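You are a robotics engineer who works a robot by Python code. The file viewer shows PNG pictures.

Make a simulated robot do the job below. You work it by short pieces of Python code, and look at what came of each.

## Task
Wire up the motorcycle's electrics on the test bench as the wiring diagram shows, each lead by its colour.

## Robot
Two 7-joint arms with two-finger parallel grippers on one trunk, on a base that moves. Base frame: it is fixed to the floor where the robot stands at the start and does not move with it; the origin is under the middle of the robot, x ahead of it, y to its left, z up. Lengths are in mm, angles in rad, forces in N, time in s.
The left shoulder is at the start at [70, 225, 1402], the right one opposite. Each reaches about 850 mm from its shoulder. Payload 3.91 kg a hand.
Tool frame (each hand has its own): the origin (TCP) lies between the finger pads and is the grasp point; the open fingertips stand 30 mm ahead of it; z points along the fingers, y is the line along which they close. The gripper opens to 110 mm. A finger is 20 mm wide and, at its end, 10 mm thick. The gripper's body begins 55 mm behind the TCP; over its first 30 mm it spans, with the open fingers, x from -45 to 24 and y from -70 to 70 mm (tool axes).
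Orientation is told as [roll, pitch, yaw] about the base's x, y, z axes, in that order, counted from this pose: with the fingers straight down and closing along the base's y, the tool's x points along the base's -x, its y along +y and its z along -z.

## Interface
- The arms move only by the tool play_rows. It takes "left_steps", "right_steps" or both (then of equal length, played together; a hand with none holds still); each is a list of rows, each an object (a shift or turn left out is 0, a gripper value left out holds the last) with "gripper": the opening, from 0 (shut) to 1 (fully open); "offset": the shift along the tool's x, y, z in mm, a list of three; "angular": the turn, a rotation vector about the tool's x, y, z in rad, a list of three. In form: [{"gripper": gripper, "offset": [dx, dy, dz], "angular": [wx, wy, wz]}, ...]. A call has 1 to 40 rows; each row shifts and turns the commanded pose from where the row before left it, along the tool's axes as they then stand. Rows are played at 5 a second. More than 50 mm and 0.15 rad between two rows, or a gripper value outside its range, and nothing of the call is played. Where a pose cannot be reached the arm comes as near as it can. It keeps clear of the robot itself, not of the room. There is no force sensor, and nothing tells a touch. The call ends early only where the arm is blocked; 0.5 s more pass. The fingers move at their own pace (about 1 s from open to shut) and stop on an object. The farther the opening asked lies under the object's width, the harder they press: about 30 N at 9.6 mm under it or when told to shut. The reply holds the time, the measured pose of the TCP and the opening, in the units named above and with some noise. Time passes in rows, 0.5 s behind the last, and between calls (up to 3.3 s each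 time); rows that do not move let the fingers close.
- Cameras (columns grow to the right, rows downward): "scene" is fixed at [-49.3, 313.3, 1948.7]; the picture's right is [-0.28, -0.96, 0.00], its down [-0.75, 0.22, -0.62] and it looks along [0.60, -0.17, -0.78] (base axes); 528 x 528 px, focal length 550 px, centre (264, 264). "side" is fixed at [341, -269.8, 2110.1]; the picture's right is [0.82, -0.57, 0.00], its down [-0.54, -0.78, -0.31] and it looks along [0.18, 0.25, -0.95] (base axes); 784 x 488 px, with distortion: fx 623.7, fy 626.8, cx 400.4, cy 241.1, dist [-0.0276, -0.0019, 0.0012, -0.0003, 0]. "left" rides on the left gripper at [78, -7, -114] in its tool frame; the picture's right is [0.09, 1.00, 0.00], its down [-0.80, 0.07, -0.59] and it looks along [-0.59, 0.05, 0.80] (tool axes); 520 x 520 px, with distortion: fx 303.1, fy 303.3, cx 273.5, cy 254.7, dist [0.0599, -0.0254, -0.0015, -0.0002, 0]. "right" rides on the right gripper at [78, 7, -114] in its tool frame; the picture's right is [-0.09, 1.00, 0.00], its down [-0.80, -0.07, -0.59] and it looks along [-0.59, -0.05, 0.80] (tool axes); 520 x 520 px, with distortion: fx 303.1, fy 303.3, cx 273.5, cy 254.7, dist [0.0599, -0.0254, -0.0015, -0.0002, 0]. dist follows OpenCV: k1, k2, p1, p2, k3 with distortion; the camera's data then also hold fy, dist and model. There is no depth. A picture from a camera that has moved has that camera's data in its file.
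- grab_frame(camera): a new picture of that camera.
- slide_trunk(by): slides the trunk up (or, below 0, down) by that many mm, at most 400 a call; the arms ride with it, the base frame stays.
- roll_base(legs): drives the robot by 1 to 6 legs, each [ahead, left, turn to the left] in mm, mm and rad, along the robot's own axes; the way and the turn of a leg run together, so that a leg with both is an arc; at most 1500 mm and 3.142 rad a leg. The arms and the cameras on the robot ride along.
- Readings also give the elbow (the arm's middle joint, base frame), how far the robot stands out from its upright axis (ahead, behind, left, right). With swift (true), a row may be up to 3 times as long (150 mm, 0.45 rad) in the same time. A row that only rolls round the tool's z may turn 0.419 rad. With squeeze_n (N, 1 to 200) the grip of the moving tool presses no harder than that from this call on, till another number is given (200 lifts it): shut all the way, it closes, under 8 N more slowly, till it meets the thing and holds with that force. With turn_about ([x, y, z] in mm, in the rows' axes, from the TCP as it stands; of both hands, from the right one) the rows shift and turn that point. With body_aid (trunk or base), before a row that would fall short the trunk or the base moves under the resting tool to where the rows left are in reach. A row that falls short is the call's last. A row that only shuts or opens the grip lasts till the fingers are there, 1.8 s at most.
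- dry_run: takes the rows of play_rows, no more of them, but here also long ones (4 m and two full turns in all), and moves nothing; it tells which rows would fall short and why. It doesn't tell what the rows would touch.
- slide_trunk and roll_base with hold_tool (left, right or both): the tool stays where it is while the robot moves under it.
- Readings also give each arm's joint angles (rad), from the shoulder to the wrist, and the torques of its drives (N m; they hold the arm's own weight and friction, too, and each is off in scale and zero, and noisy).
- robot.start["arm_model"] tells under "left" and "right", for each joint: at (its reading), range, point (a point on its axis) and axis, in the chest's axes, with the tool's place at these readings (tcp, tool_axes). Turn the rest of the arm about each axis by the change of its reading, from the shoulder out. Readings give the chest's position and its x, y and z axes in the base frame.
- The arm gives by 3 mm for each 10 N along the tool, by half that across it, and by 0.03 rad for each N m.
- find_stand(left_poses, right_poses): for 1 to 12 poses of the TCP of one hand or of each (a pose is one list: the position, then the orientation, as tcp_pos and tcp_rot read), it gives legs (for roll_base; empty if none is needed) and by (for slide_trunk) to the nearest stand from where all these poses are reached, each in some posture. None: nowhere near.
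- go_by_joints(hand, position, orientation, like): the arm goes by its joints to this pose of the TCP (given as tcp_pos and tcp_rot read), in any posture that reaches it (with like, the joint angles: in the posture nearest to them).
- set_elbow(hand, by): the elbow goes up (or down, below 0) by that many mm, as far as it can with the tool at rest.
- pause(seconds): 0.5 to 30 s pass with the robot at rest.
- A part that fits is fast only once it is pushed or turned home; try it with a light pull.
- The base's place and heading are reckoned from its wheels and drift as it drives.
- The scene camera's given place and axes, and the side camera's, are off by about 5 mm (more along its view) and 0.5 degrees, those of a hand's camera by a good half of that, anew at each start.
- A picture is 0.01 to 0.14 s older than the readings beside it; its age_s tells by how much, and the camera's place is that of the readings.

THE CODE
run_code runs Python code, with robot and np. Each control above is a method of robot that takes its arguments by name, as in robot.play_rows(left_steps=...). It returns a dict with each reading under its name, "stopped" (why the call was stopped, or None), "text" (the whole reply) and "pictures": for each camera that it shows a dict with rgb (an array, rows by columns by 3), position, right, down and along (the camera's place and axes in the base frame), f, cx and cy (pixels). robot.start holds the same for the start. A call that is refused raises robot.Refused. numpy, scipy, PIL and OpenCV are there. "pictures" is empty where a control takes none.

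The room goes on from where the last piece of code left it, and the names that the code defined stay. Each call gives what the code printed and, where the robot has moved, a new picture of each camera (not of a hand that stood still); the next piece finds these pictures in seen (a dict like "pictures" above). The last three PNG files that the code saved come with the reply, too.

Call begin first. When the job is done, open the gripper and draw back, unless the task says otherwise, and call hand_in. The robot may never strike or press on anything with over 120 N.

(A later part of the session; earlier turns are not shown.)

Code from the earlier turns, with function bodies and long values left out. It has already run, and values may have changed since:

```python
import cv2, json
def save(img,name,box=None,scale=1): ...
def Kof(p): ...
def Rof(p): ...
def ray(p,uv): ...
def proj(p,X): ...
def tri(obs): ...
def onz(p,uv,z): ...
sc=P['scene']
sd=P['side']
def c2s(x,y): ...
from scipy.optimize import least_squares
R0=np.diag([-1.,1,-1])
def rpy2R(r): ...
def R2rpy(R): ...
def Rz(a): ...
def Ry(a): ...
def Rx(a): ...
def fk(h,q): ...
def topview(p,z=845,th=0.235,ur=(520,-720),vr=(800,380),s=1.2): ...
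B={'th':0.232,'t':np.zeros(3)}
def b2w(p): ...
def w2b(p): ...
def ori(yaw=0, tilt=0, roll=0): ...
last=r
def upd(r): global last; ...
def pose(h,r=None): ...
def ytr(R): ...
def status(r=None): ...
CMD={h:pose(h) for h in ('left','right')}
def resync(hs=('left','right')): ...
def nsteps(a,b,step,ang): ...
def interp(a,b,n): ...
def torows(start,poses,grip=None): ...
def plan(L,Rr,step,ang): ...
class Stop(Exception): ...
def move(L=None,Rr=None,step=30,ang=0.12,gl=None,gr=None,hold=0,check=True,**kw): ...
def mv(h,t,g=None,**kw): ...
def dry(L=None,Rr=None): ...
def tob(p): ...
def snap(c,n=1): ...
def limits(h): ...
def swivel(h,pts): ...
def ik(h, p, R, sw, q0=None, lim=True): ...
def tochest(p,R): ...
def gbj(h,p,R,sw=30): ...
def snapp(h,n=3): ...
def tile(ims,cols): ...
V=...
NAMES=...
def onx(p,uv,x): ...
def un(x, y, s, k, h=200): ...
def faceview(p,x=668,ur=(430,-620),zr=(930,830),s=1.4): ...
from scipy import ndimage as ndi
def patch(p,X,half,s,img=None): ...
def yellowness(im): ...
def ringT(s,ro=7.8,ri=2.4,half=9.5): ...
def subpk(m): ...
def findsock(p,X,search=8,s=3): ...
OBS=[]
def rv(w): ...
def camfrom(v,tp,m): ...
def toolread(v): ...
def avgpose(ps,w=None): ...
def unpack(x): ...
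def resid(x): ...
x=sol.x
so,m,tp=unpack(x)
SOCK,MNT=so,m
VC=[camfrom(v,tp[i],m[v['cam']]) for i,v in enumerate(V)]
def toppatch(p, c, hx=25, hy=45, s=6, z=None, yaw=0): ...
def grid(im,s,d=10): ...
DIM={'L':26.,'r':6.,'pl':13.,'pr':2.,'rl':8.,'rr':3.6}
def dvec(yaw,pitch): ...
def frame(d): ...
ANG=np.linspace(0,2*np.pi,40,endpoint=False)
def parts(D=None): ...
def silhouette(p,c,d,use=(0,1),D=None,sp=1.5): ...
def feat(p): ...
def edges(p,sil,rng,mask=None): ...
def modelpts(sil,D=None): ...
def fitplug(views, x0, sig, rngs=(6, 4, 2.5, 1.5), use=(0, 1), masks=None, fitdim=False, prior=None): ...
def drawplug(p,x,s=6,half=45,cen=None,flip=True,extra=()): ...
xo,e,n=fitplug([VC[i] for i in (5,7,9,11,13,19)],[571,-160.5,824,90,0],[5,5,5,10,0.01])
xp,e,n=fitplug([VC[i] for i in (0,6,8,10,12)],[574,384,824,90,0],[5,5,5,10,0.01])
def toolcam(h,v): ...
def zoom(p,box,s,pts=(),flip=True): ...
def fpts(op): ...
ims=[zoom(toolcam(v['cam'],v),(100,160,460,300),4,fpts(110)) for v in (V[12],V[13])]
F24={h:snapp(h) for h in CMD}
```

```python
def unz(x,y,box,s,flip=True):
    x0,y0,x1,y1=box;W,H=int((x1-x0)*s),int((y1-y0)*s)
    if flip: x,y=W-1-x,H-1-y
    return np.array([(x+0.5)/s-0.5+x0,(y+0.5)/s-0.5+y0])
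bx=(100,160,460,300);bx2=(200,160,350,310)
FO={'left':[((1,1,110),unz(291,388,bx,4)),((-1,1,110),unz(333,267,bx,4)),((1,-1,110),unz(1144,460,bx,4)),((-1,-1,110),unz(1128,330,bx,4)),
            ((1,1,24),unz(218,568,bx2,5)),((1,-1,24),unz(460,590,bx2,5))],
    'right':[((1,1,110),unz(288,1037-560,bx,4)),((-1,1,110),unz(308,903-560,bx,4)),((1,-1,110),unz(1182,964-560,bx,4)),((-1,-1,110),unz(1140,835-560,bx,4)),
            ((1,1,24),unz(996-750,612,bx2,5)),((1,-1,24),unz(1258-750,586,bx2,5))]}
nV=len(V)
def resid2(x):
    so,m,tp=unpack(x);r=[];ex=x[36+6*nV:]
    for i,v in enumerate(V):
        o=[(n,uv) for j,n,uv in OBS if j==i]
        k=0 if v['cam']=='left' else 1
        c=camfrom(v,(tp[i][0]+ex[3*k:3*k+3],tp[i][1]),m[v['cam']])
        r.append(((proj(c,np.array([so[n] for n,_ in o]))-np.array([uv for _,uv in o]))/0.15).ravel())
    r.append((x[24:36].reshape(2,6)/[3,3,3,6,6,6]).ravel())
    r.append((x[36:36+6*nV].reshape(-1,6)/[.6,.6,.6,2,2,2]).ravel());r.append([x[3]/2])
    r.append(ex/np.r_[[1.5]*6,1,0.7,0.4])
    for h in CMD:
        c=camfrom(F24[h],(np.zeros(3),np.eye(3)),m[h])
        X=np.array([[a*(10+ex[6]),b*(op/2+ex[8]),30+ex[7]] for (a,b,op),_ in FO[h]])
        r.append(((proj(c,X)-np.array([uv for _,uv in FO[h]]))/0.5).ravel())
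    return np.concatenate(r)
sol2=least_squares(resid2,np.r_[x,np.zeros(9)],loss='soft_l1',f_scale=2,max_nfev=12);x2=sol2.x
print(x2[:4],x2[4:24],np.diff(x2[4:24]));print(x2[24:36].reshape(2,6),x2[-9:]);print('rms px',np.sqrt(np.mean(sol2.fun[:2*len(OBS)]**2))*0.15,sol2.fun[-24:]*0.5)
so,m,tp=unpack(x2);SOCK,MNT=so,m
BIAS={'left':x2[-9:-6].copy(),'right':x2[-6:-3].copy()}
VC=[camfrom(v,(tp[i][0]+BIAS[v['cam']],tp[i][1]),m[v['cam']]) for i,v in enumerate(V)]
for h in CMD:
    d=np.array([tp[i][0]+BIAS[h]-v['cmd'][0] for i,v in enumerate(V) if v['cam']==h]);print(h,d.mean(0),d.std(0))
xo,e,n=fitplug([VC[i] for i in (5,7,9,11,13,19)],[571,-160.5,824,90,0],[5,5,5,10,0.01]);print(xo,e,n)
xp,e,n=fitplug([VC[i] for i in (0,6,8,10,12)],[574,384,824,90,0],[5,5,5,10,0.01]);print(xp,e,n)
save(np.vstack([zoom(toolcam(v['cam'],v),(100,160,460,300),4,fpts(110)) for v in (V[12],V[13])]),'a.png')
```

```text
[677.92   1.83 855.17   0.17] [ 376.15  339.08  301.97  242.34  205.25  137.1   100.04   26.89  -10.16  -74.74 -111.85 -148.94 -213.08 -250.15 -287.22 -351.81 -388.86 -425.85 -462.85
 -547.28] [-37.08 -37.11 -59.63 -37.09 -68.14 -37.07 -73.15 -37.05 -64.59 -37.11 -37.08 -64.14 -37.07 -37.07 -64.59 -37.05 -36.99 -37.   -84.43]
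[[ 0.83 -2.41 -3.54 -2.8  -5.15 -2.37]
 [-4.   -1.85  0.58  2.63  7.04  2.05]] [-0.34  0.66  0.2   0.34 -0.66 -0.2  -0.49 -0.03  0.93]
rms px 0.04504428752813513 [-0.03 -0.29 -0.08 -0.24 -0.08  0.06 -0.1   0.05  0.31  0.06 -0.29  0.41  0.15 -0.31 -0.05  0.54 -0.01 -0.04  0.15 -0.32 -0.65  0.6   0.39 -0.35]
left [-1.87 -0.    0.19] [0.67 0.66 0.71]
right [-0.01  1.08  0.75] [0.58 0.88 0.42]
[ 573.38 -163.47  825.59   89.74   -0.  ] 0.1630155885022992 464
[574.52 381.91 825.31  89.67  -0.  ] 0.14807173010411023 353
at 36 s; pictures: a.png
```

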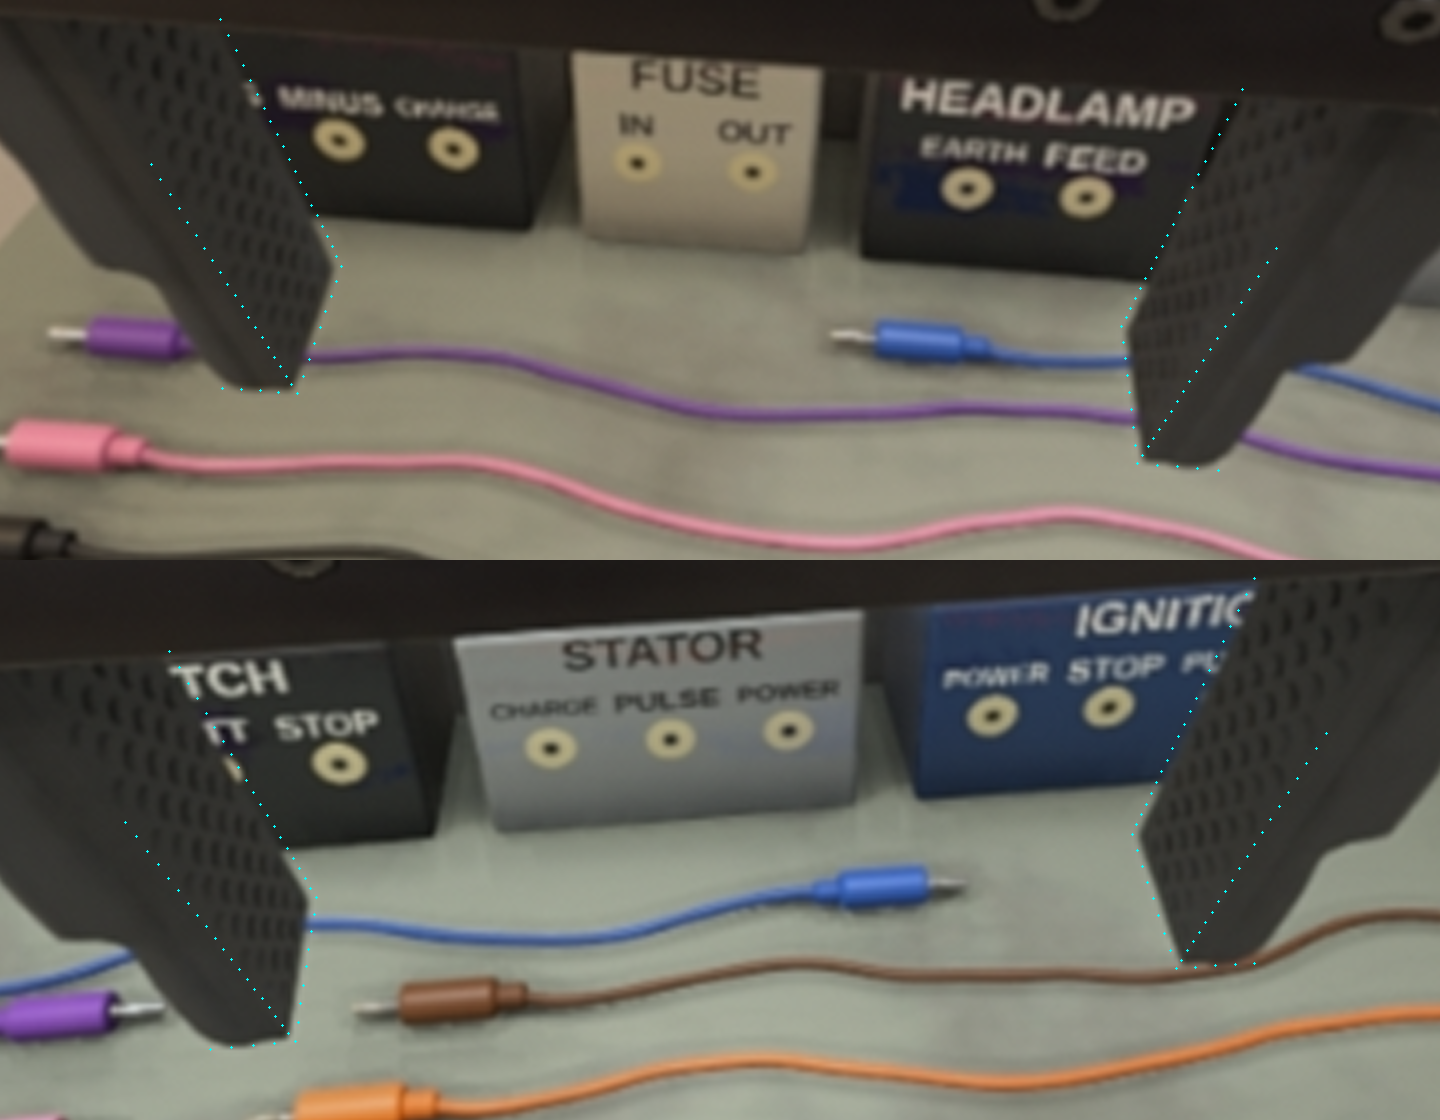

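```python
ZP=825.45; ZB=ZP-5.8
G0={'white':((503,403),(494,-53)),'black':((547,385),(541,-70)),'pink':((575,382),(572,-72)),'purple':((616,382),(611,-72)),'blue':((637,150),(631,-303)),'yellow':((515,170),(508,-285)),
    'brown':((603,-178),(594,-632)),'orange':((573,-163),(566,-612)),'green':((541,-152),(505,-606)),'red':((455,-110),(461,-563))}
def mosaic(views,z=ZP,ur=(460,-700),vr=(690,410),s=1.3):
    us=np.arange(ur[0],ur[1],-1/s);vs=np.arange(vr[0],vr[1],-1/s)
    U,Vv=np.meshgrid(us,vs);X=np.c_[Vv.ravel(),U.ravel(),np.full(U.size,z)]
    best=np.zeros(U.shape);out=np.zeros(U.shape+(3,),np.uint8)
    for p in views:
        uv=proj(p,X).astype(np.float32);c=(X-p['position'])@Rof(p).T
        H,W=p['rgb'].shape[:2]
        ok=(c[:,2]>1)&(np.hypot(c[:,0],c[:,1])<1.3*c[:,2])&(uv[:,0]>1)&(uv[:,0]<W-2)&(uv[:,1]>1)&(uv[:,1]<(178 if p['cam'] in CMD else H-2))
        w=(ok*(p['position'][2]-z)/np.linalg.norm(c,axis=1)**2.5).reshape(U.shape)
        uv=uv.reshape(U.shape+(2,));im=cv2.remap(p['rgb'],uv[...,0],uv[...,1],cv2.INTER_CUBIC)
        k=w>best;out[k]=im[k];best[k]=w[k]
    for u in range(-700,520,50):
        x_=int((ur[0]-u)*s);cv2.line(out,(x_,0),(x_,6),(255,255,0),1)
        if u%100==0: cv2.putText(out,str(u),(x_-15,18),0,0.4,(255,255,0),1)
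    for v in range(400,800,50):
        y=int((vr[0]-v)*s);cv2.line(out,(0,y),(8,y),(255,255,0),1);cv2.putText(out,str(v),(10,y+4),0,0.4,(255,255,0),1)
    return out
SD0=tob(sd);SD0['cam']='side';SC0=tob(sc);SC0['cam']='scene'
# calibrate fixed cameras on sockets and plug centres
PL={}
for c,pp in G0.items():
    for k,(vv,uu) in enumerate(pp):
        X=np.array([vv+1,uu-1,ZP]);vs=[]
        for p in VC:
            cc=Rof(p)@(X-p['position']);uv=proj(p,X)
            if cc[2]>0 and np.hypot(*cc[:2])<1.2*cc[2] and 25<uv[0]<495 and 12<uv[1]<175: vs.append(p)
        if vs:
            xx,e,n=fitplug(vs[:5],[*X,90-180*k,0],[8,8,0.01,10,0.01],rngs=(8,6,4,2.5,1.5));PL[c,k]=xx;print(c,k,len(vs),xx,round(e,2),n)
save(np.vstack([mosaic(VC),mosaic([SD0])]),'a.png')
rs=[upd(robot.pause(seconds=0.5)) for i in range(6)]
print(np.array([np.r_[pose('left',r)[0],pose('right',r)[0],r['left_tcp_rot']] for r in rs]))
```

```text
black 0 3 [544.82 385.32 825.45  89.68  -0.  ] 0.11 225
black 1 3 [543.55 -75.78 825.45 -90.24  -0.  ] 0.13 207
pink 0 3 [574.41 381.87 825.45  89.7   -0.  ] 0.13 269
pink 1 3 [574.13 -79.75 825.45 -90.02  -0.  ] 0.2 177
purple 0 3 [614.16 381.49 825.45  90.21  -0.  ] 0.17 215
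purple 1 4 [615.08 -74.55 825.45 -98.75  -0.  ] 0.7 269
blue 0 7 [638.29 150.43 825.45  90.21   0.  ] 0.26 302
blue 1 7 [ 635.6  -310.88  825.45  -90.98    0.  ] 0.32 310
yellow 0 2 [514.71 167.01 825.45  89.37  -0.  ] 0.14 148
yellow 1 1 [ 511.69 -294.63  825.45  -90.17   -0.  ] 0.26 54
brown 0 5 [ 606.13 -184.2   825.45   89.48   -0.  ] 0.16 326
brown 1 1 [ 600.65 -644.4   825.45  -90.69   -0.  ] 0.23 66
orange 0 6 [ 573.51 -163.51  825.45   89.8     0.  ] 0.15 352
orange 1 1 [ 572.98 -619.56  825.45  -90.     -0.  ] 0.14 72
green 0 4 [ 543.66 -158.94  825.45   85.93    0.  ] 0.28 315
[[ 520.12  199.15  958.5   520.11 -227.99  961.     -0.     -0.26    0.23]
 [ 520.03  199.17  958.5   520.11 -227.99  960.9    -0.     -0.26    0.23]
 [ 520.03  199.17  958.5   520.11 -227.99  960.9    -0.     -0.26    0.23]
 [ 520.03  199.17  958.5   520.11 -227.99  961.     -0.     -0.26    0.23]
 [ 520.03  199.17  958.5   520.11 -227.99  961.     -0.     -0.26    0.23]
 [ 520.03  199.17  958.5   520.11 -227.99  960.9    -0.     -0.26    0.23]]
at 39 s; pictures: scene, side, a.png
```

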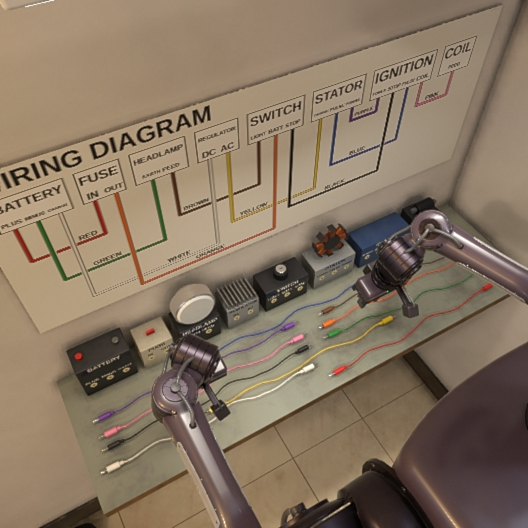

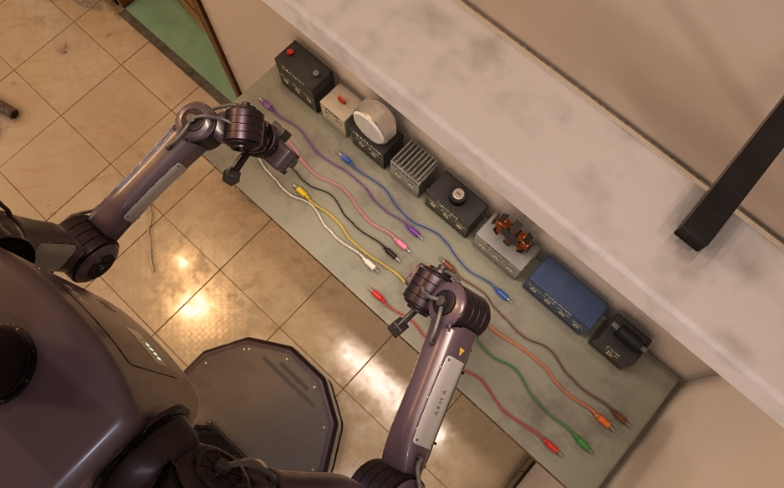

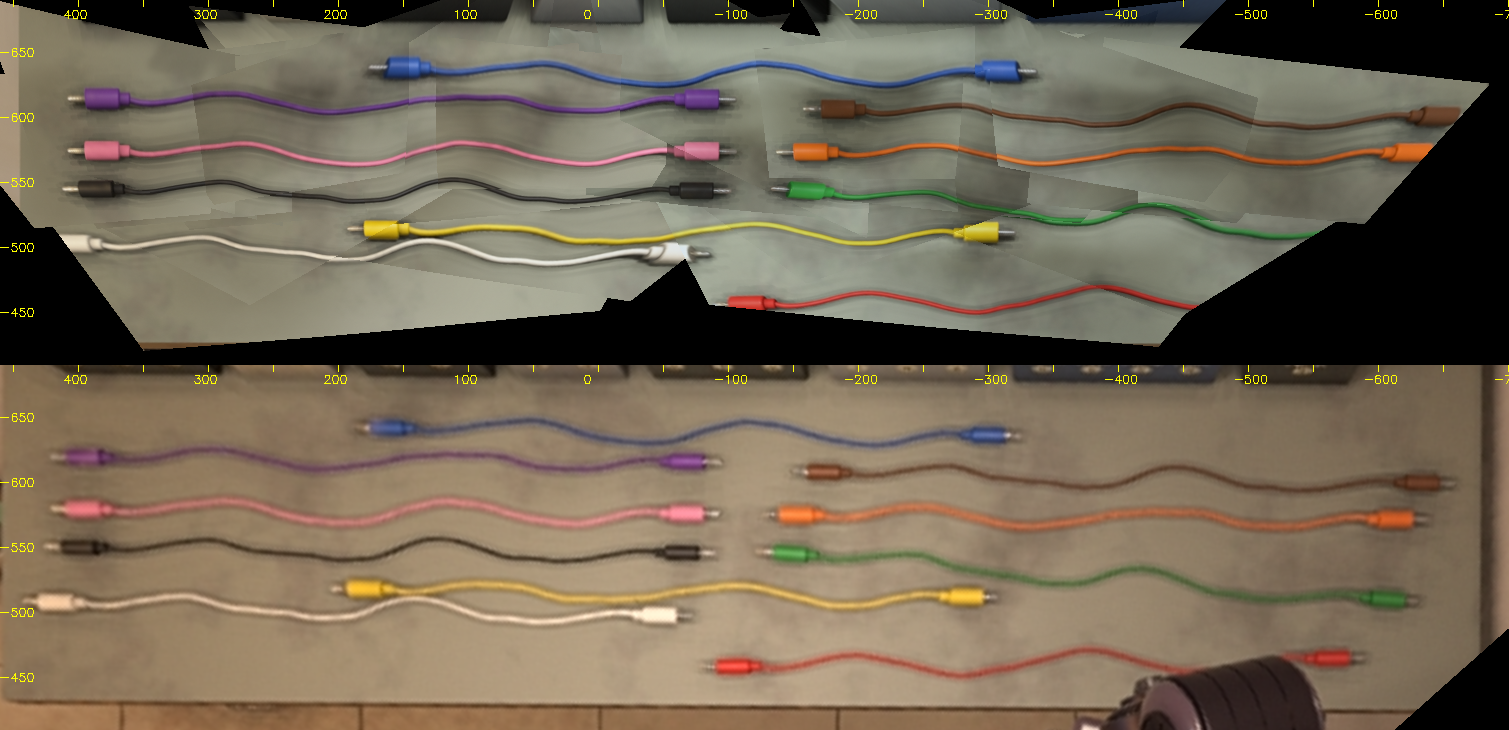

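```python
def fixcam(p,y0):
    # rough shift first, then fit
    p=dict(p);obsX=[];obsU=[]
    for it in range(2):
        obsX=[];obsU=[]
        for key in good:
            X=PL[key]
            x0=X.copy()
            if it==0: x0[:2]+=y0(X)
            xx,e,n=fitplug([p],x0,[8,8,0.01,2,0.01],rngs=(4,3,2,1.5))
            if xx is not None and e<0.45: obsX.append(X[:3]);obsU.append(proj(p,xx[:3]))
        if it==1:
            for n in NAMES:
                d=findsock(p,SOCK[n],search=6)
                if d is not None and d[1]>0.6: obsX.append(SOCK[n]);obsU.append(d[0])
        def mk(x):
            q=dict(p);q['position']=p['position']+x[:3];q['right'],q['down'],q['along']=(rv(x[3:]/1000)@Rof(p).T).T;return q
        s=least_squares(lambda x:np.r_[(proj(mk(x),np.array(obsX))-np.array(obsU)).ravel()/0.3,x/[6,6,10,10,10,10]],np.zeros(6),loss='soft_l1')
        p=mk(s.x);print(s.x,len(obsX),np.median(np.abs(s.fun[:-6]))*0.3)
    return p
good=[k for k in PL if k not in (('purple',1),)]
SDc=fixcam(SD0,lambda X:np.array([3,12]))
SCc=fixcam(SC0,lambda X:np.array([-8,0]))
FIX={'side':SDc,'scene':SCc}
def fixed(c,img=None,n=1):
    q={k:v for k,v in FIX[c].items() if k!='_f'};q['rgb']=snap(c,n)['rgb'] if img is None else img;return q
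save(np.vstack([mosaic([SDc]),mosaic([SCc])]),'a.png')
def gridface(im,ur,zr,s):
    for z in range(830,1000,10):
        y=int((zr[0]-z)*s);im[y,::6]=(255,255,0)
        if z%20==0: cv2.putText(im,str(z),(2,y),0,0.35,(255,255,0),1)
    return im
save(np.vstack([gridface(faceview(p,678,(430,-620),(1000,815),1.4),(430,-620),(1000,815),1.4) for p in (SCc,SDc,VC[14],VC[15])]),'b.png')
```

```text
[ -0.57  -0.68  12.8  -10.31   2.31   3.79] 14 0.5728562306241258
[16.03 -6.02 -6.45  5.73 10.83  1.29] 33 0.14496044484387482
[ 0.26 -0.2   5.4   2.65 -1.51  0.43] 14 0.1871270242263421
[14.74  3.76  3.1  -2.41 11.54 -1.33] 33 0.10829257918942403
at 39 s; pictures: a.png, b.png
```

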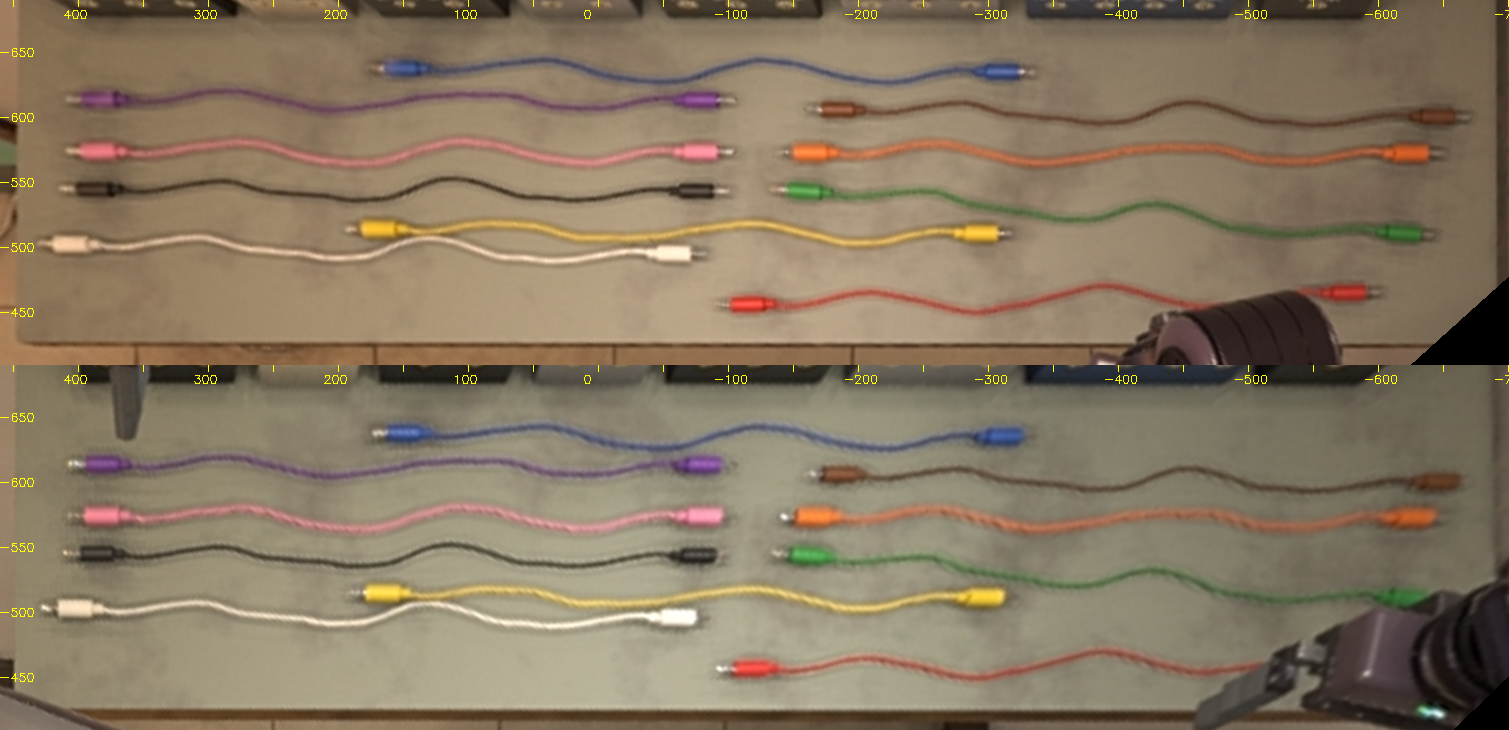

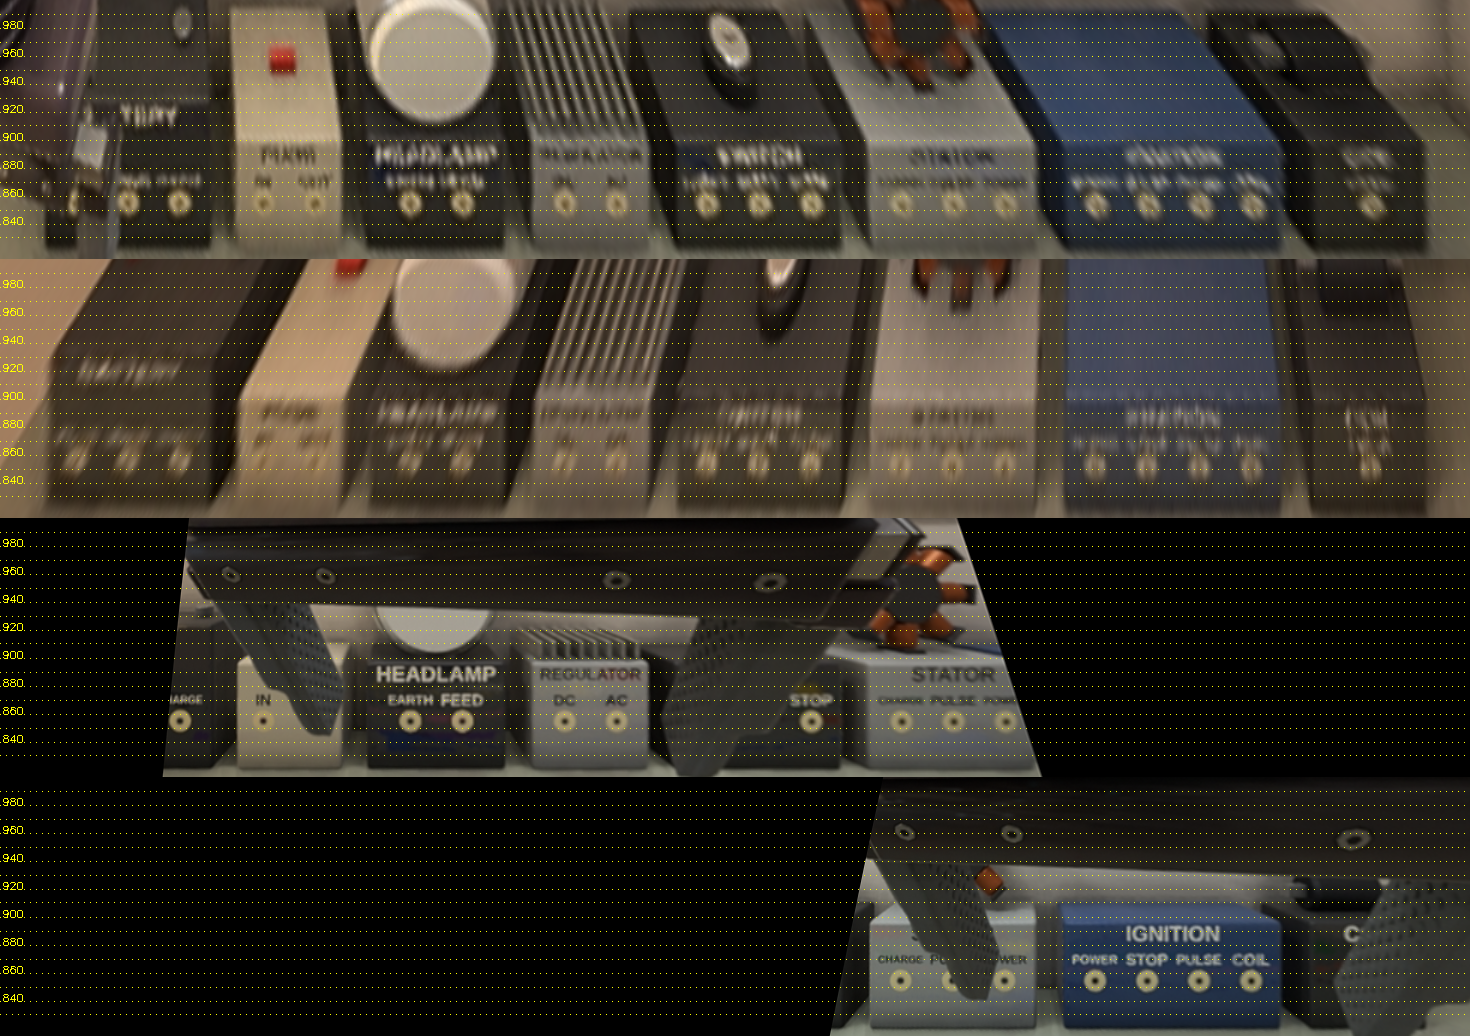

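```python
def scan(name,p,R,cz,sws=(0,10,20,30,40,50,60)):
    out=[];q0=None
    for sw in sws:
        q,e,pts,s,mg=ik('right',np.array(p,float)-[3,0,cz],R,sw,q0);q0=q
        out.append('%2d:%s'%(sw,('%.2f(%d,q6 %.1f)'%(mg,-pts[3][1],q[5])) if e<0.3 and abs(s-sw)<1 else '   --          '))
    print(cz,'%-10s'%name,p,' '.join(out))
for cz in (1440,1390):
    for p in ([400,-230,851],[460,-230,851],[520,-230,851],[460,-380,851],[460,-80,851],[460,-230,940]): scan('grasp',p,ori(-90,20),cz)
    for p in ([460,-200,940],[500,-170,940]): scan('carry',p,ori(-45,20),cz)
    for p in ([540,60,881],[540,-70,881],[540,-200,881],[540,-350,881],[500,-100,881],[580,-100,881],[480,-250,940]): scan('ins',p,ori(0,20),cz)
```

```text
1440 grasp      [400, -230, 851]  0:0.37(220,q6 -1.2) 10:0.52(251,q6 -1.3) 20:0.59(287,q6 -1.4) 30:0.57(318,q6 -1.4) 40:0.15(332,q6 -1.4) 50:   --           60:   --          
1440 grasp      [460, -230, 851]  0:0.38(212,q6 -1.2) 10:0.48(240,q6 -1.3) 20:0.59(270,q6 -1.4) 30:0.60(296,q6 -1.4) 40:0.31(308,q6 -1.4) 50:0.03(315,q6 -1.3) 60:   --          
1440 grasp      [520, -230, 851]  0:0.36(206,q6 -1.2) 10:0.44(227,q6 -1.3) 20:0.51(250,q6 -1.3) 30:0.58(268,q6 -1.3) 40:0.52(278,q6 -1.3) 50:0.29(282,q6 -1.2) 60:0.11(282,q6 -1.1)
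1440 grasp      [460, -380, 851]  0:0.46(243,q6 -1.1) 10:0.55(267,q6 -1.2) 20:0.64(294,q6 -1.3) 30:0.72(321,q6 -1.3) 40:0.75(345,q6 -1.3) 50:0.58(363,q6 -1.2) 60:0.34(377,q6 -1.1)
1440 grasp      [460, -80, 851]  0:0.24(163,q6 -1.3) 10:0.32(187,q6 -1.4) 20:0.40(211,q6 -1.5) 30:0.28(220,q6 -1.4) 40:0.00(218,q6 -1.4) 50:   --           60:   --          
1440 grasp      [460, -230, 940]  0:   --           10:   --           20:   --           30:   --           40:   --           50:   --           60:   --          
1440 carry      [460, -200, 940]  0:0.32(219,q6 -1.2) 10:0.48(256,q6 -1.3) 20:0.60(297,q6 -1.4) 30:0.59(332,q6 -1.4) 40:0.58(348,q6 -1.4) 50:0.36(362,q6 -1.3) 60:0.27(374,q6 -1.2)
1440 carry      [500, -170, 940]  0:0.37(207,q6 -1.3) 10:0.49(241,q6 -1.3) 20:0.59(279,q6 -1.4) 30:0.59(309,q6 -1.4) 40:0.61(322,q6 -1.4) 50:0.39(331,q6 -1.3) 60:0.30(340,q6 -1.2)
1440 ins        [540, 60, 881]  0:0.13(132,q6 -1.0) 10:0.19(148,q6 -1.0) 20:0.24(162,q6 -1.0) 30:0.27(171,q6 -1.0) 40:0.30(176,q6 -1.0) 50:0.30(178,q6 -0.9) 60:0.30(176,q6 -0.8)
1440 ins        [540, -70, 881]  0:0.32(194,q6 -1.0) 10:0.42(219,q6 -1.0) 20:0.50(243,q6 -1.0) 30:0.57(262,q6 -1.0) 40:0.62(276,q6 -1.0) 50:0.66(286,q6 -0.9) 60:0.69(292,q6 -0.8)
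1440 ins        [540, -200, 881]  0:0.39(222,q6 -1.0) 10:0.50(252,q6 -1.0) 20:0.61(281,q6 -1.0) 30:0.70(306,q6 -1.0) 40:0.79(328,q6 -0.9) 50:0.86(347,q6 -0.8) 60:0.84(361,q6 -0.8)
1440 ins        [540, -350, 881]  0:0.45(248,q6 -1.0) 10:0.56(276,q6 -1.0) 20:0.66(304,q6 -0.9) 30:0.76(330,q6 -0.9) 40:0.83(353,q6 -0.8) 50:0.79(375,q6 -0.7) 60:0.77(393,q6 -0.6)
1440 ins        [500, -100, 881]  0:0.39(213,q6 -1.1) 10:0.49(244,q6 -1.1) 20:0.59(271,q6 -1.1) 30:0.68(295,q6 -1.0) 40:0.75(313,q6 -1.0) 50:0.80(327,q6 -1.0) 60:0.84(336,q6 -0.9)
1440 ins        [580, -100, 881]  0:0.31(193,q6 -1.0) 10:0.40(216,q6 -1.0) 20:0.47(237,q6 -1.0) 30:0.54(254,q6 -1.0) 40:0.59(268,q6 -0.9) 50:0.63(277,q6 -0.8) 60:0.65(283,q6 -0.8)
1440 ins        [480, -250, 940]  0:0.39(224,q6 -1.2) 10:0.53(264,q6 -1.2) 20:0.66(302,q6 -1.1) 30:0.76(336,q6 -1.1) 40:0.68(367,q6 -1.0) 50:0.64(394,q6 -0.9) 60:0.63(417,q6 -0.9)
1390 grasp      [400, -230, 851]  0:   --           10:   --           20:0.18(281,q6 -1.5) 30:0.00(313,q6 -1.6) 40:   --           50:   --           60:   --          
1390 grasp      [460, -230, 851]  0:0.14(211,q6 -1.3) 10:0.29(240,q6 -1.4) 20:0.47(276,q6 -1.5) 30:0.36(303,q6 -1.5) 40:   --           50:   --           60:   --          
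1390 grasp      [520, -230, 851]  0:0.37(207,q6 -1.3) 10:0.46(232,q6 -1.4) 20:0.52(263,q6 -1.5) 30:0.53(284,q6 -1.5) 40:0.24(291,q6 -1.4) 50:0.00(296,q6 -1.3) 60:   --          
1390 grasp      [460, -380, 851]  0:0.42(243,q6 -1.2) 10:0.56(270,q6 -1.3) 20:0.60(300,q6 -1.4) 30:0.58(332,q6 -1.4) 40:0.62(356,q6 -1.4) 50:0.31(375,q6 -1.3) 60:0.09(390,q6 -1.2)
1390 grasp      [460, -80, 851]  0:0.23(159,q6 -1.5) 10:0.33(187,q6 -1.6) 20:0.39(228,q6 -1.6) 30:   --           40:   --           50:   --           60:   --          
1390 grasp      [460, -230, 940]  0:0.01(211,q6 -2.0) 10:0.14(250,q6 -1.9) 20:0.21(294,q6 -1.8) 30:0.19(323,q6 -1.8) 40:0.09(334,q6 -1.9) 50:   --           60:   --          
1390 carry      [460, -200, 940]  0:   --           10:   --           20:   --           30:   --           40:   --           50:   --           60:   --          
1390 carry      [500, -170, 940]  0:   --           10:0.00(232,q6 -1.5) 20:0.36(271,q6 -1.5) 30:0.17(292,q6 -1.5) 40:   --           50:   --           60:   --          
1390 ins        [540, 60, 881]  0:0.16(140,q6 -1.1) 10:0.24(162,q6 -1.2) 20:0.30(180,q6 -1.2) 30:0.34(192,q6 -1.2) 40:0.37(199,q6 -1.1) 50:0.38(200,q6 -1.0) 60:0.38(199,q6 -0.9)
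1390 ins        [540, -70, 881]  0:0.33(197,q6 -1.2) 10:0.44(227,q6 -1.2) 20:0.53(254,q6 -1.2) 30:0.61(274,q6 -1.1) 40:0.67(290,q6 -1.1) 50:0.71(301,q6 -1.0) 60:0.66(309,q6 -0.9)
1390 ins        [540, -200, 881]  0:0.40(222,q6 -1.2) 10:0.52(256,q6 -1.2) 20:0.63(288,q6 -1.1) 30:0.73(316,q6 -1.1) 40:0.76(340,q6 -1.0) 50:0.69(361,q6 -0.9) 60:0.66(377,q6 -0.8)
1390 ins        [540, -350, 881]  0:0.45(245,q6 -1.2) 10:0.56(278,q6 -1.1) 20:0.67(309,q6 -1.1) 30:0.71(338,q6 -1.0) 40:0.65(365,q6 -0.9) 50:0.62(389,q6 -0.8) 60:0.62(410,q6 -0.7)
1390 ins        [500, -100, 881]  0:0.39(215,q6 -1.2) 10:0.51(250,q6 -1.2) 20:0.62(280,q6 -1.2) 30:0.71(305,q6 -1.2) 40:0.78(324,q6 -1.1) 50:0.71(338,q6 -1.0) 60:0.64(349,q6 -1.0)
1390 ins        [580, -100, 881]  0:0.32(196,q6 -1.1) 10:0.42(224,q6 -1.2) 20:0.51(249,q6 -1.1) 30:0.58(269,q6 -1.1) 40:0.64(284,q6 -1.0) 50:0.69(296,q6 -0.9) 60:0.69(304,q6 -0.9)
1390 ins        [480, -250, 940]  0:0.39(224,q6 -1.4) 10:0.53(266,q6 -1.3) 20:0.52(305,q6 -1.2) 30:0.41(340,q6 -1.2) 40:0.37(372,q6 -1.1) 50:0.37(400,q6 -1.0) 60:0.39(425,q6 -0.9)
at 39 s; pictures: none, as the robot has not moved
```

```python
def ori(yaw=0,tilt=0,roll=0,lean=0):
    return Ry(-np.radians(lean))@Rz(np.radians(yaw))@Rx(np.radians(roll))@Ry(-np.radians(tilt))@R0
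def basepos(r=None):
    x,y,hd=(r or last)['robot x, y, heading'];return np.r_[w2b([x,y,0])[:2],hd-B['th']]
def sw(h): return swivel(h,fk(h,last[h+'_joint angles'])[2])
def status(r=None):
    r=r or last
    for h in ('left','right'):
        p,R=pose(h,r);print(h,p.round(1),'ytr',ytr(R).round(1),'open',r[h+'_opening'],'elb',w2b(r[h+'_elbow']).round(),'sw %.0f'%sw(h),'q',np.array(r[h+'_joint angles']))
    print('base',basepos(r).round(3),'chest z',r['chest position'][2],'out',r['stands out'],'t',r['time_s'])
def goto(v,u,hd=0,via=(),**kw):
    cur=basepos();legs=[]
    for (a,b,c) in list(via)+[(v,u,hd)]:
        d=Rz(-cur[2])[:2,:2]@(np.array([a,b])-cur[:2]);t=c-cur[2]
        if abs(t)>0.02:
            legs+=[[float(d[0]),float(d[1]),0.],[0,0,float(t)]]
        else: legs.append([float(d[0]),float(d[1]),float(t)])
        cur=np.array([a,b,c])
    r=upd(robot.roll_base(legs=legs,**kw));resync();return r
resync()
move(L=([450,220,930],ori(0,25)),Rr=([450,-220,930],ori(0,25)));status()
r=upd(robot.slide_trunk(by=38));resync();status()
goto(105,150);status()
```

```text
left [448.9 220.3 931.5] ytr [-0.1 25.2 -0.2] open 23.8 elb [  47.  356. 1133.] sw 32 q [-0.17  0.47 -0.21  1.87 -0.56 -1.09  0.96]
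right [ 449.3 -220.3  928.6] ytr [ 0.3 24.8  0.1] open 24.6 elb [ 112. -441. 1198.] sw 62 q [ 0.12  0.84 -0.63  1.86 -0.7  -0.93  1.54]
base [-0.12  2.08 -0.  ] chest z 1401.5 out [471.0, 265.0, 429.0, 521.0] t 41.1
left [448.3 219.8 969.9] ytr [-0.1 25.2 -0.2] open 23.8 elb [  44.  363. 1172.] sw 33 q [-0.16  0.48 -0.22  1.88 -0.58 -1.09  0.98]
right [ 449.5 -221.2  967.4] ytr [ 0.2 24.8  0.1] open 24.6 elb [ 114. -443. 1236.] sw 62 q [ 0.13  0.84 -0.64  1.86 -0.7  -0.93  1.55]
base [-0.22  2.11 -0.  ] chest z 1439.3 out [472.0, 265.0, 432.0, 522.0] t 42.2
left [551.1 369.4 968.7] ytr [ 0.  25.2 -0.2] open 23.8 elb [ 147.  504. 1172.] sw 33 q [-0.16  0.48 -0.22  1.88 -0.58 -1.09  0.98]
right [554.  -71.8 967.3] ytr [ 0.5 24.8  0.2] open 24.6 elb [ 220. -292. 1230.] sw 62 q [ 0.13  0.84 -0.64  1.86 -0.7  -0.93  1.55]
base [101.62 142.66   0.01] chest z 1439.6 out [472.0, 265.0, 433.0, 522.0] t 44.3
at 44 s; pictures: scene, right, left, side
```

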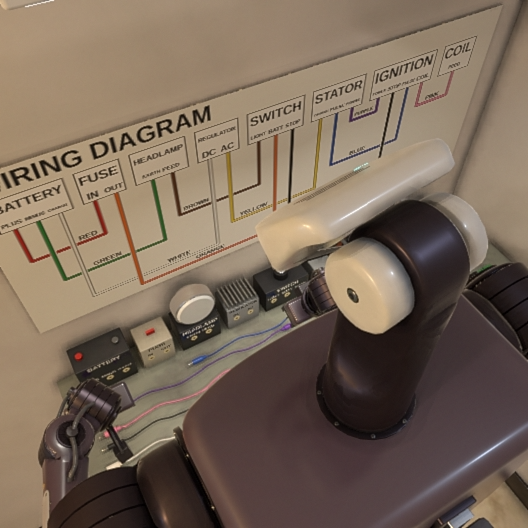

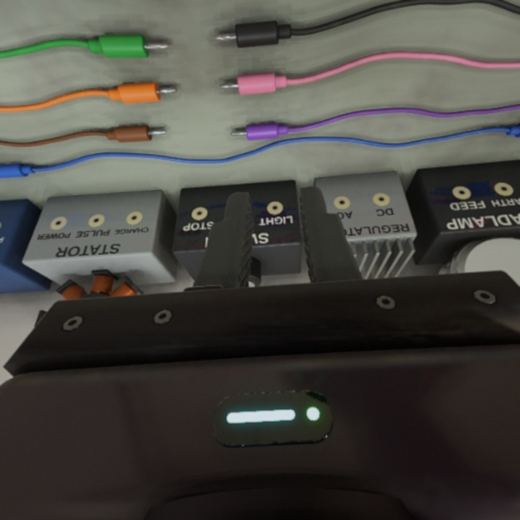

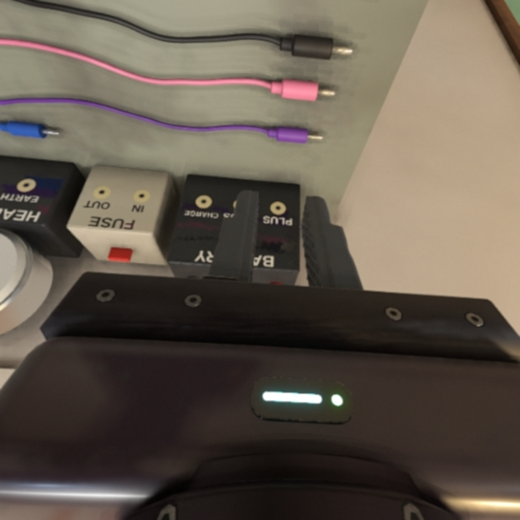

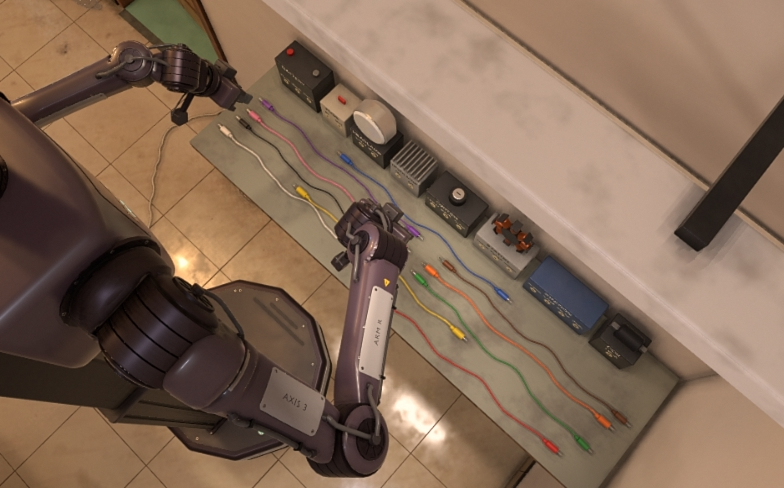

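```python
for uv in ((600,130),(700,195),(784,252),(500,30),(600,100)): 
    print(uv,onx(SDc,np.array(uv,float),752))
for uv in ((400,105),(600,275),(700,360),(500,190)):
    print(uv,[onz(SDc,np.array(uv,float),z).round() for z in (1500,1600,1700,1800)])
for uv in ((30,3),(264,0),(250,78),(500,8),(300,238)): print('scene',uv,onx(SCc,np.array(uv,float),752))
save(sd['rgb'],'a.png',(250,0,784,488),2.4)
save(sc['rgb'],'b.png',(0,0,528,140),2.6)
```

```text
(600, 130) [ 752.   -281.19 1360.8 ]
(700, 195) [ 752.   -431.93 1381.38]
(784, 252) [ 752.   -548.86 1393.81]
(500, 30) [ 752.    -98.02 1408.02]
(600, 100) [ 752.   -260.81 1415.81]
(400, 105) [array([ 541., -110., 1500.]), array([ 500., -149., 1600.]), array([ 458., -187., 1700.]), array([ 417., -226., 1800.])]
(600, 275) [array([ 535., -391., 1500.]), array([ 494., -384., 1600.]), array([ 454., -377., 1700.]), array([ 413., -370., 1800.])]
(700, 360) [array([ 532., -516., 1500.]), array([ 492., -489., 1600.]), array([ 452., -462., 1700.]), array([ 412., -434., 1800.])]
(500, 190) [array([ 538., -257., 1500.]), array([ 497., -272., 1600.]), array([ 456., -286., 1700.]), array([ 415., -301., 1800.])]
scene (30, 3) [ 752.    239.64 1625.41]
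scene (264, 0) [ 752.    -86.81 1550.61]
scene (250, 78) [ 752.    -60.68 1426.24]
scene (500, 8) [ 752.   -635.7  1402.44]
scene (300, 238) [ 752.   -190.58  944.33]
at 44 s; pictures: a.png, b.png
```

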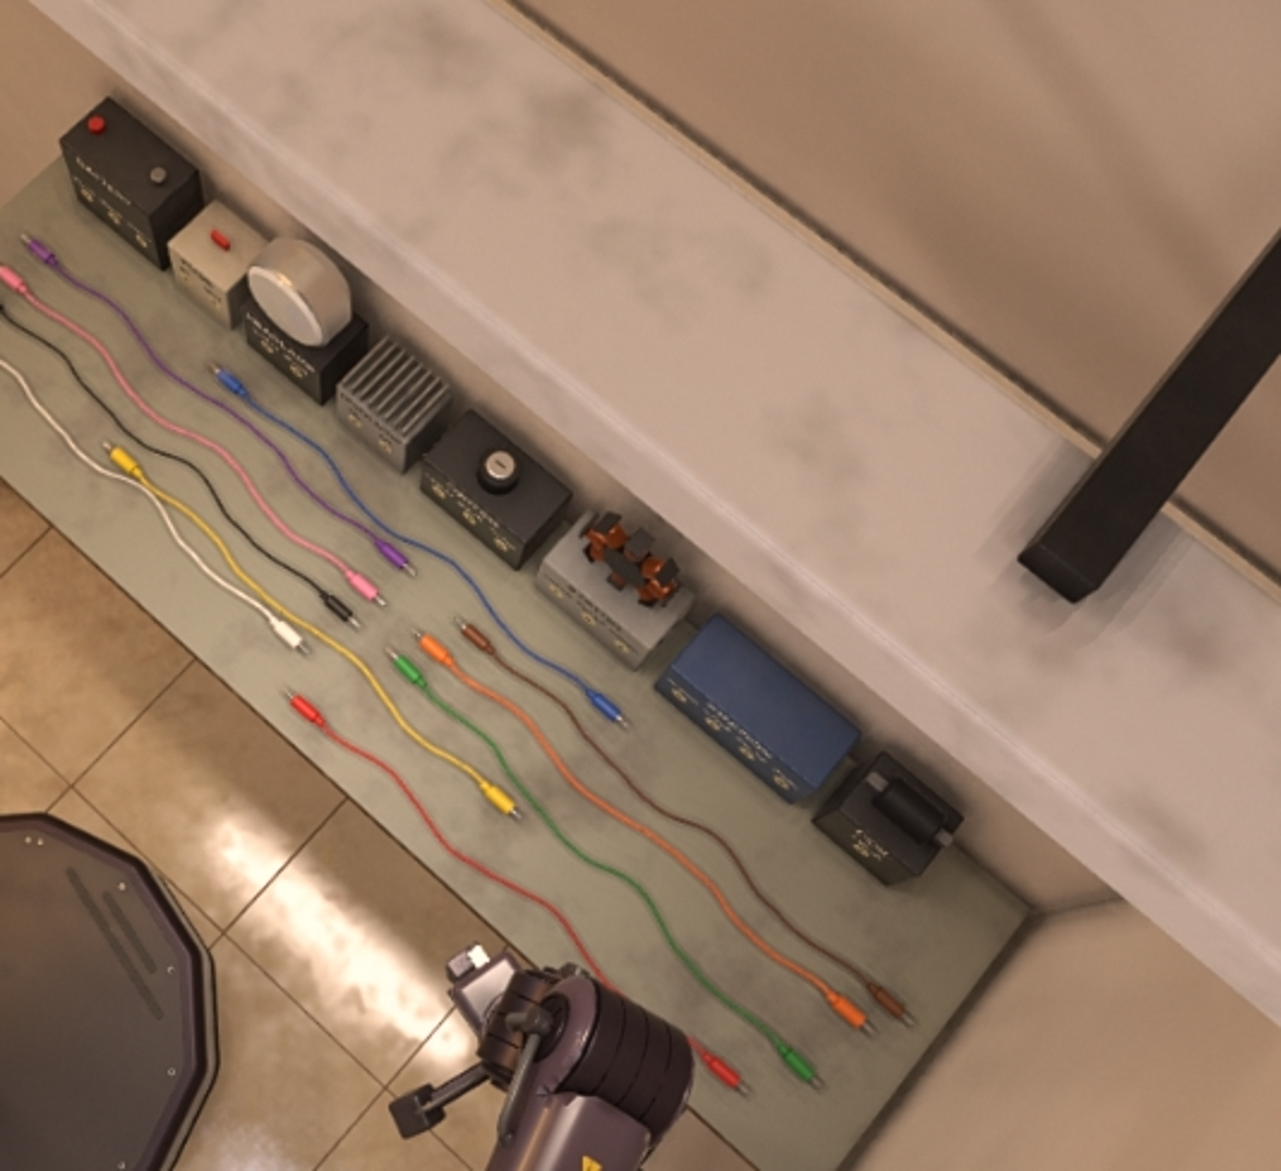

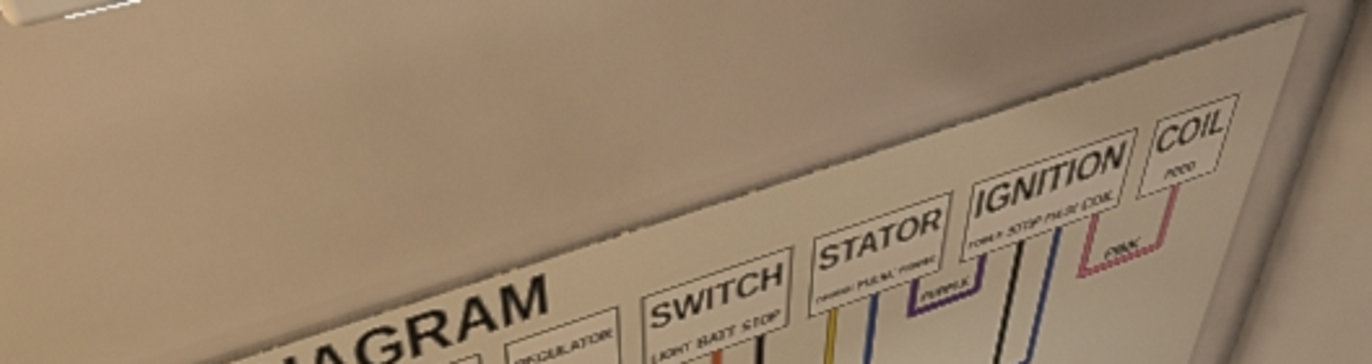

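```python
def look(h,n=2):
    v=snapp(h,n);tp=avgpose([v['meas'],toolread(v)]);tp=(tp[0]+BIAS[h],tp[1])
    c=camfrom(v,tp,MNT[h]);c['tp']=tp;return c
def shiftcam(c,d,w,piv):
    Rw=rv(w);q={k:v for k,v in c.items()}
    q['position']=piv+Rw@(c['position']-piv)+d
    q['right'],q['down'],q['along']=(Rw@Rof(c).T).T
    if 'tp' in c: q['tp']=(piv+Rw@(c['tp'][0]-piv)+d,Rw@c['tp'][1])
    return q
PLUGGED=set()
def socks(c,search=8,names=None,thr=0.75):
    o=[]
    for n in (names or NAMES):
        if n in PLUGGED: continue
        d=findsock(c,SOCK[n],search=search)
        if d is not None and d[1]>thr and d[2]<13.5: o.append((n,d[0]))
    return o
def localize(hs=('left','right'),search=12,apply=True):
    cs=[look(h) for h in hs];ob=[socks(c,search) for c in cs]
    piv=np.mean([c['tp'][0] for c in cs],0)
    def f(x):
        r=[x[:3]/[15,15,20]]
        for k,(c,o) in enumerate(zip(cs,ob)):
            e=x[3+6*k:9+6*k];r.append(e/[.7,.7,.6,1.5,1.5,1.5])
            if not o: continue
            q=shiftcam(shiftcam(c,e[:3],e[3:]/1000,c['tp'][0]),np.r_[x[:2],0],[0,0,x[2]/1000],piv)
            r.append(((proj(q,np.array([SOCK[n] for n,_ in o]))-np.array([u for _,u in o]))/0.12).ravel())
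        return np.concatenate(r)
    s=least_squares(f,np.zeros(3+6*len(cs)),loss='soft_l1',f_scale=2,max_nfev=60);x=s.x
    print('loc',x[:3],'n',[len(o) for o in ob],'hand z',x[5::6],'max res',np.abs(s.fun).max().round(1))
    if apply and sum(len(o) for o in ob)>=2:
        Rw=Rz(x[2]/1000);d=np.r_[x[:2],0]
        # new_b = piv+Rw(old_b-piv)+d
        w0=b2w(piv);B['th']-=x[2]/1000;B['t']=w0-Rz(B['th'])@(piv+d)
        for h in CMD: CMD[h]=(piv+Rw@(CMD[h][0]-piv)+d,Rw@CMD[h][1])
    return x
localize();localize()
r=upd(robot.set_elbow(hand='right',by=-65));status()
TILT=20
def plugtool(tilt=None,clear=1.2,back=0.0):
    # plug centre in tool frame for a grasp with the low fingertip corner 'clear' above the bench
    t=np.radians(TILT if tilt is None else tilt);d=5.8-clear
    fwd=np.array([-np.cos(t),0,np.sin(t)]);up=np.array([-np.sin(t),0,-np.cos(t)])
    corner=np.array([9.5,0,30.])
    a0=-d*np.tan(t);a1=min(d/max(np.tan(t),1e-3),19/np.cos(t)-d*np.tan(t))
    return corner+up*d+fwd*((a0+a1)/2+back),fwd
print(plugtool(),plugtool(back=2))
def gpose(x,dz=0,lean=0,tilt=None,back=1.5,clear=1.2):
    R=ori(x[3],TILT if tilt is None else tilt,0,lean);c,_=plugtool(tilt,clear,back)
    return (np.array(x[:3])+[0,0,dz]-R@c,R)
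dry(L=[([530,370,915],ori(45,22,0,12)),gpose(PL['pink',0],40,10),gpose(PL['pink',0])],Rr=[([530,-70,915],ori(-45,22,0,12)),gpose(PL['pink',1],40,10),gpose(PL['pink',1])])
```

```text
loc [ 2.02  1.46 -3.52] n [5, 9] hand z [0.3  0.24] max res 1.1
loc [-0.   -0.    0.01] n [5, 9] hand z [0.3  0.24] max res 1.1
left [553.6 370.4 968.9] ytr [-0.2 25.2 -0.2] open 23.8 elb [ 147.  509. 1172.] sw 33 q [-0.16  0.48 -0.22  1.87 -0.57 -1.09  0.98]
right [555.2 -70.4 967.4] ytr [ 0.3 24.8  0.1] open 24.6 elb [ 150. -208. 1172.] sw 33 q [-0.17  0.47 -0.21  1.87 -0.57 -1.09  0.97]
base [103.5  145.62   0.01] chest z 1439.9 out [472.0, 265.0, 432.0, 431.0] t 45.6
(array([ 2.78,  0.  , 27.55]), array([-0.94,  0.  ,  0.34])) (array([ 0.9 ,  0.  , 28.24]), array([-0.94,  0.  ,  0.34]))
every row is in reach
at 46 s; pictures: scene, side
```

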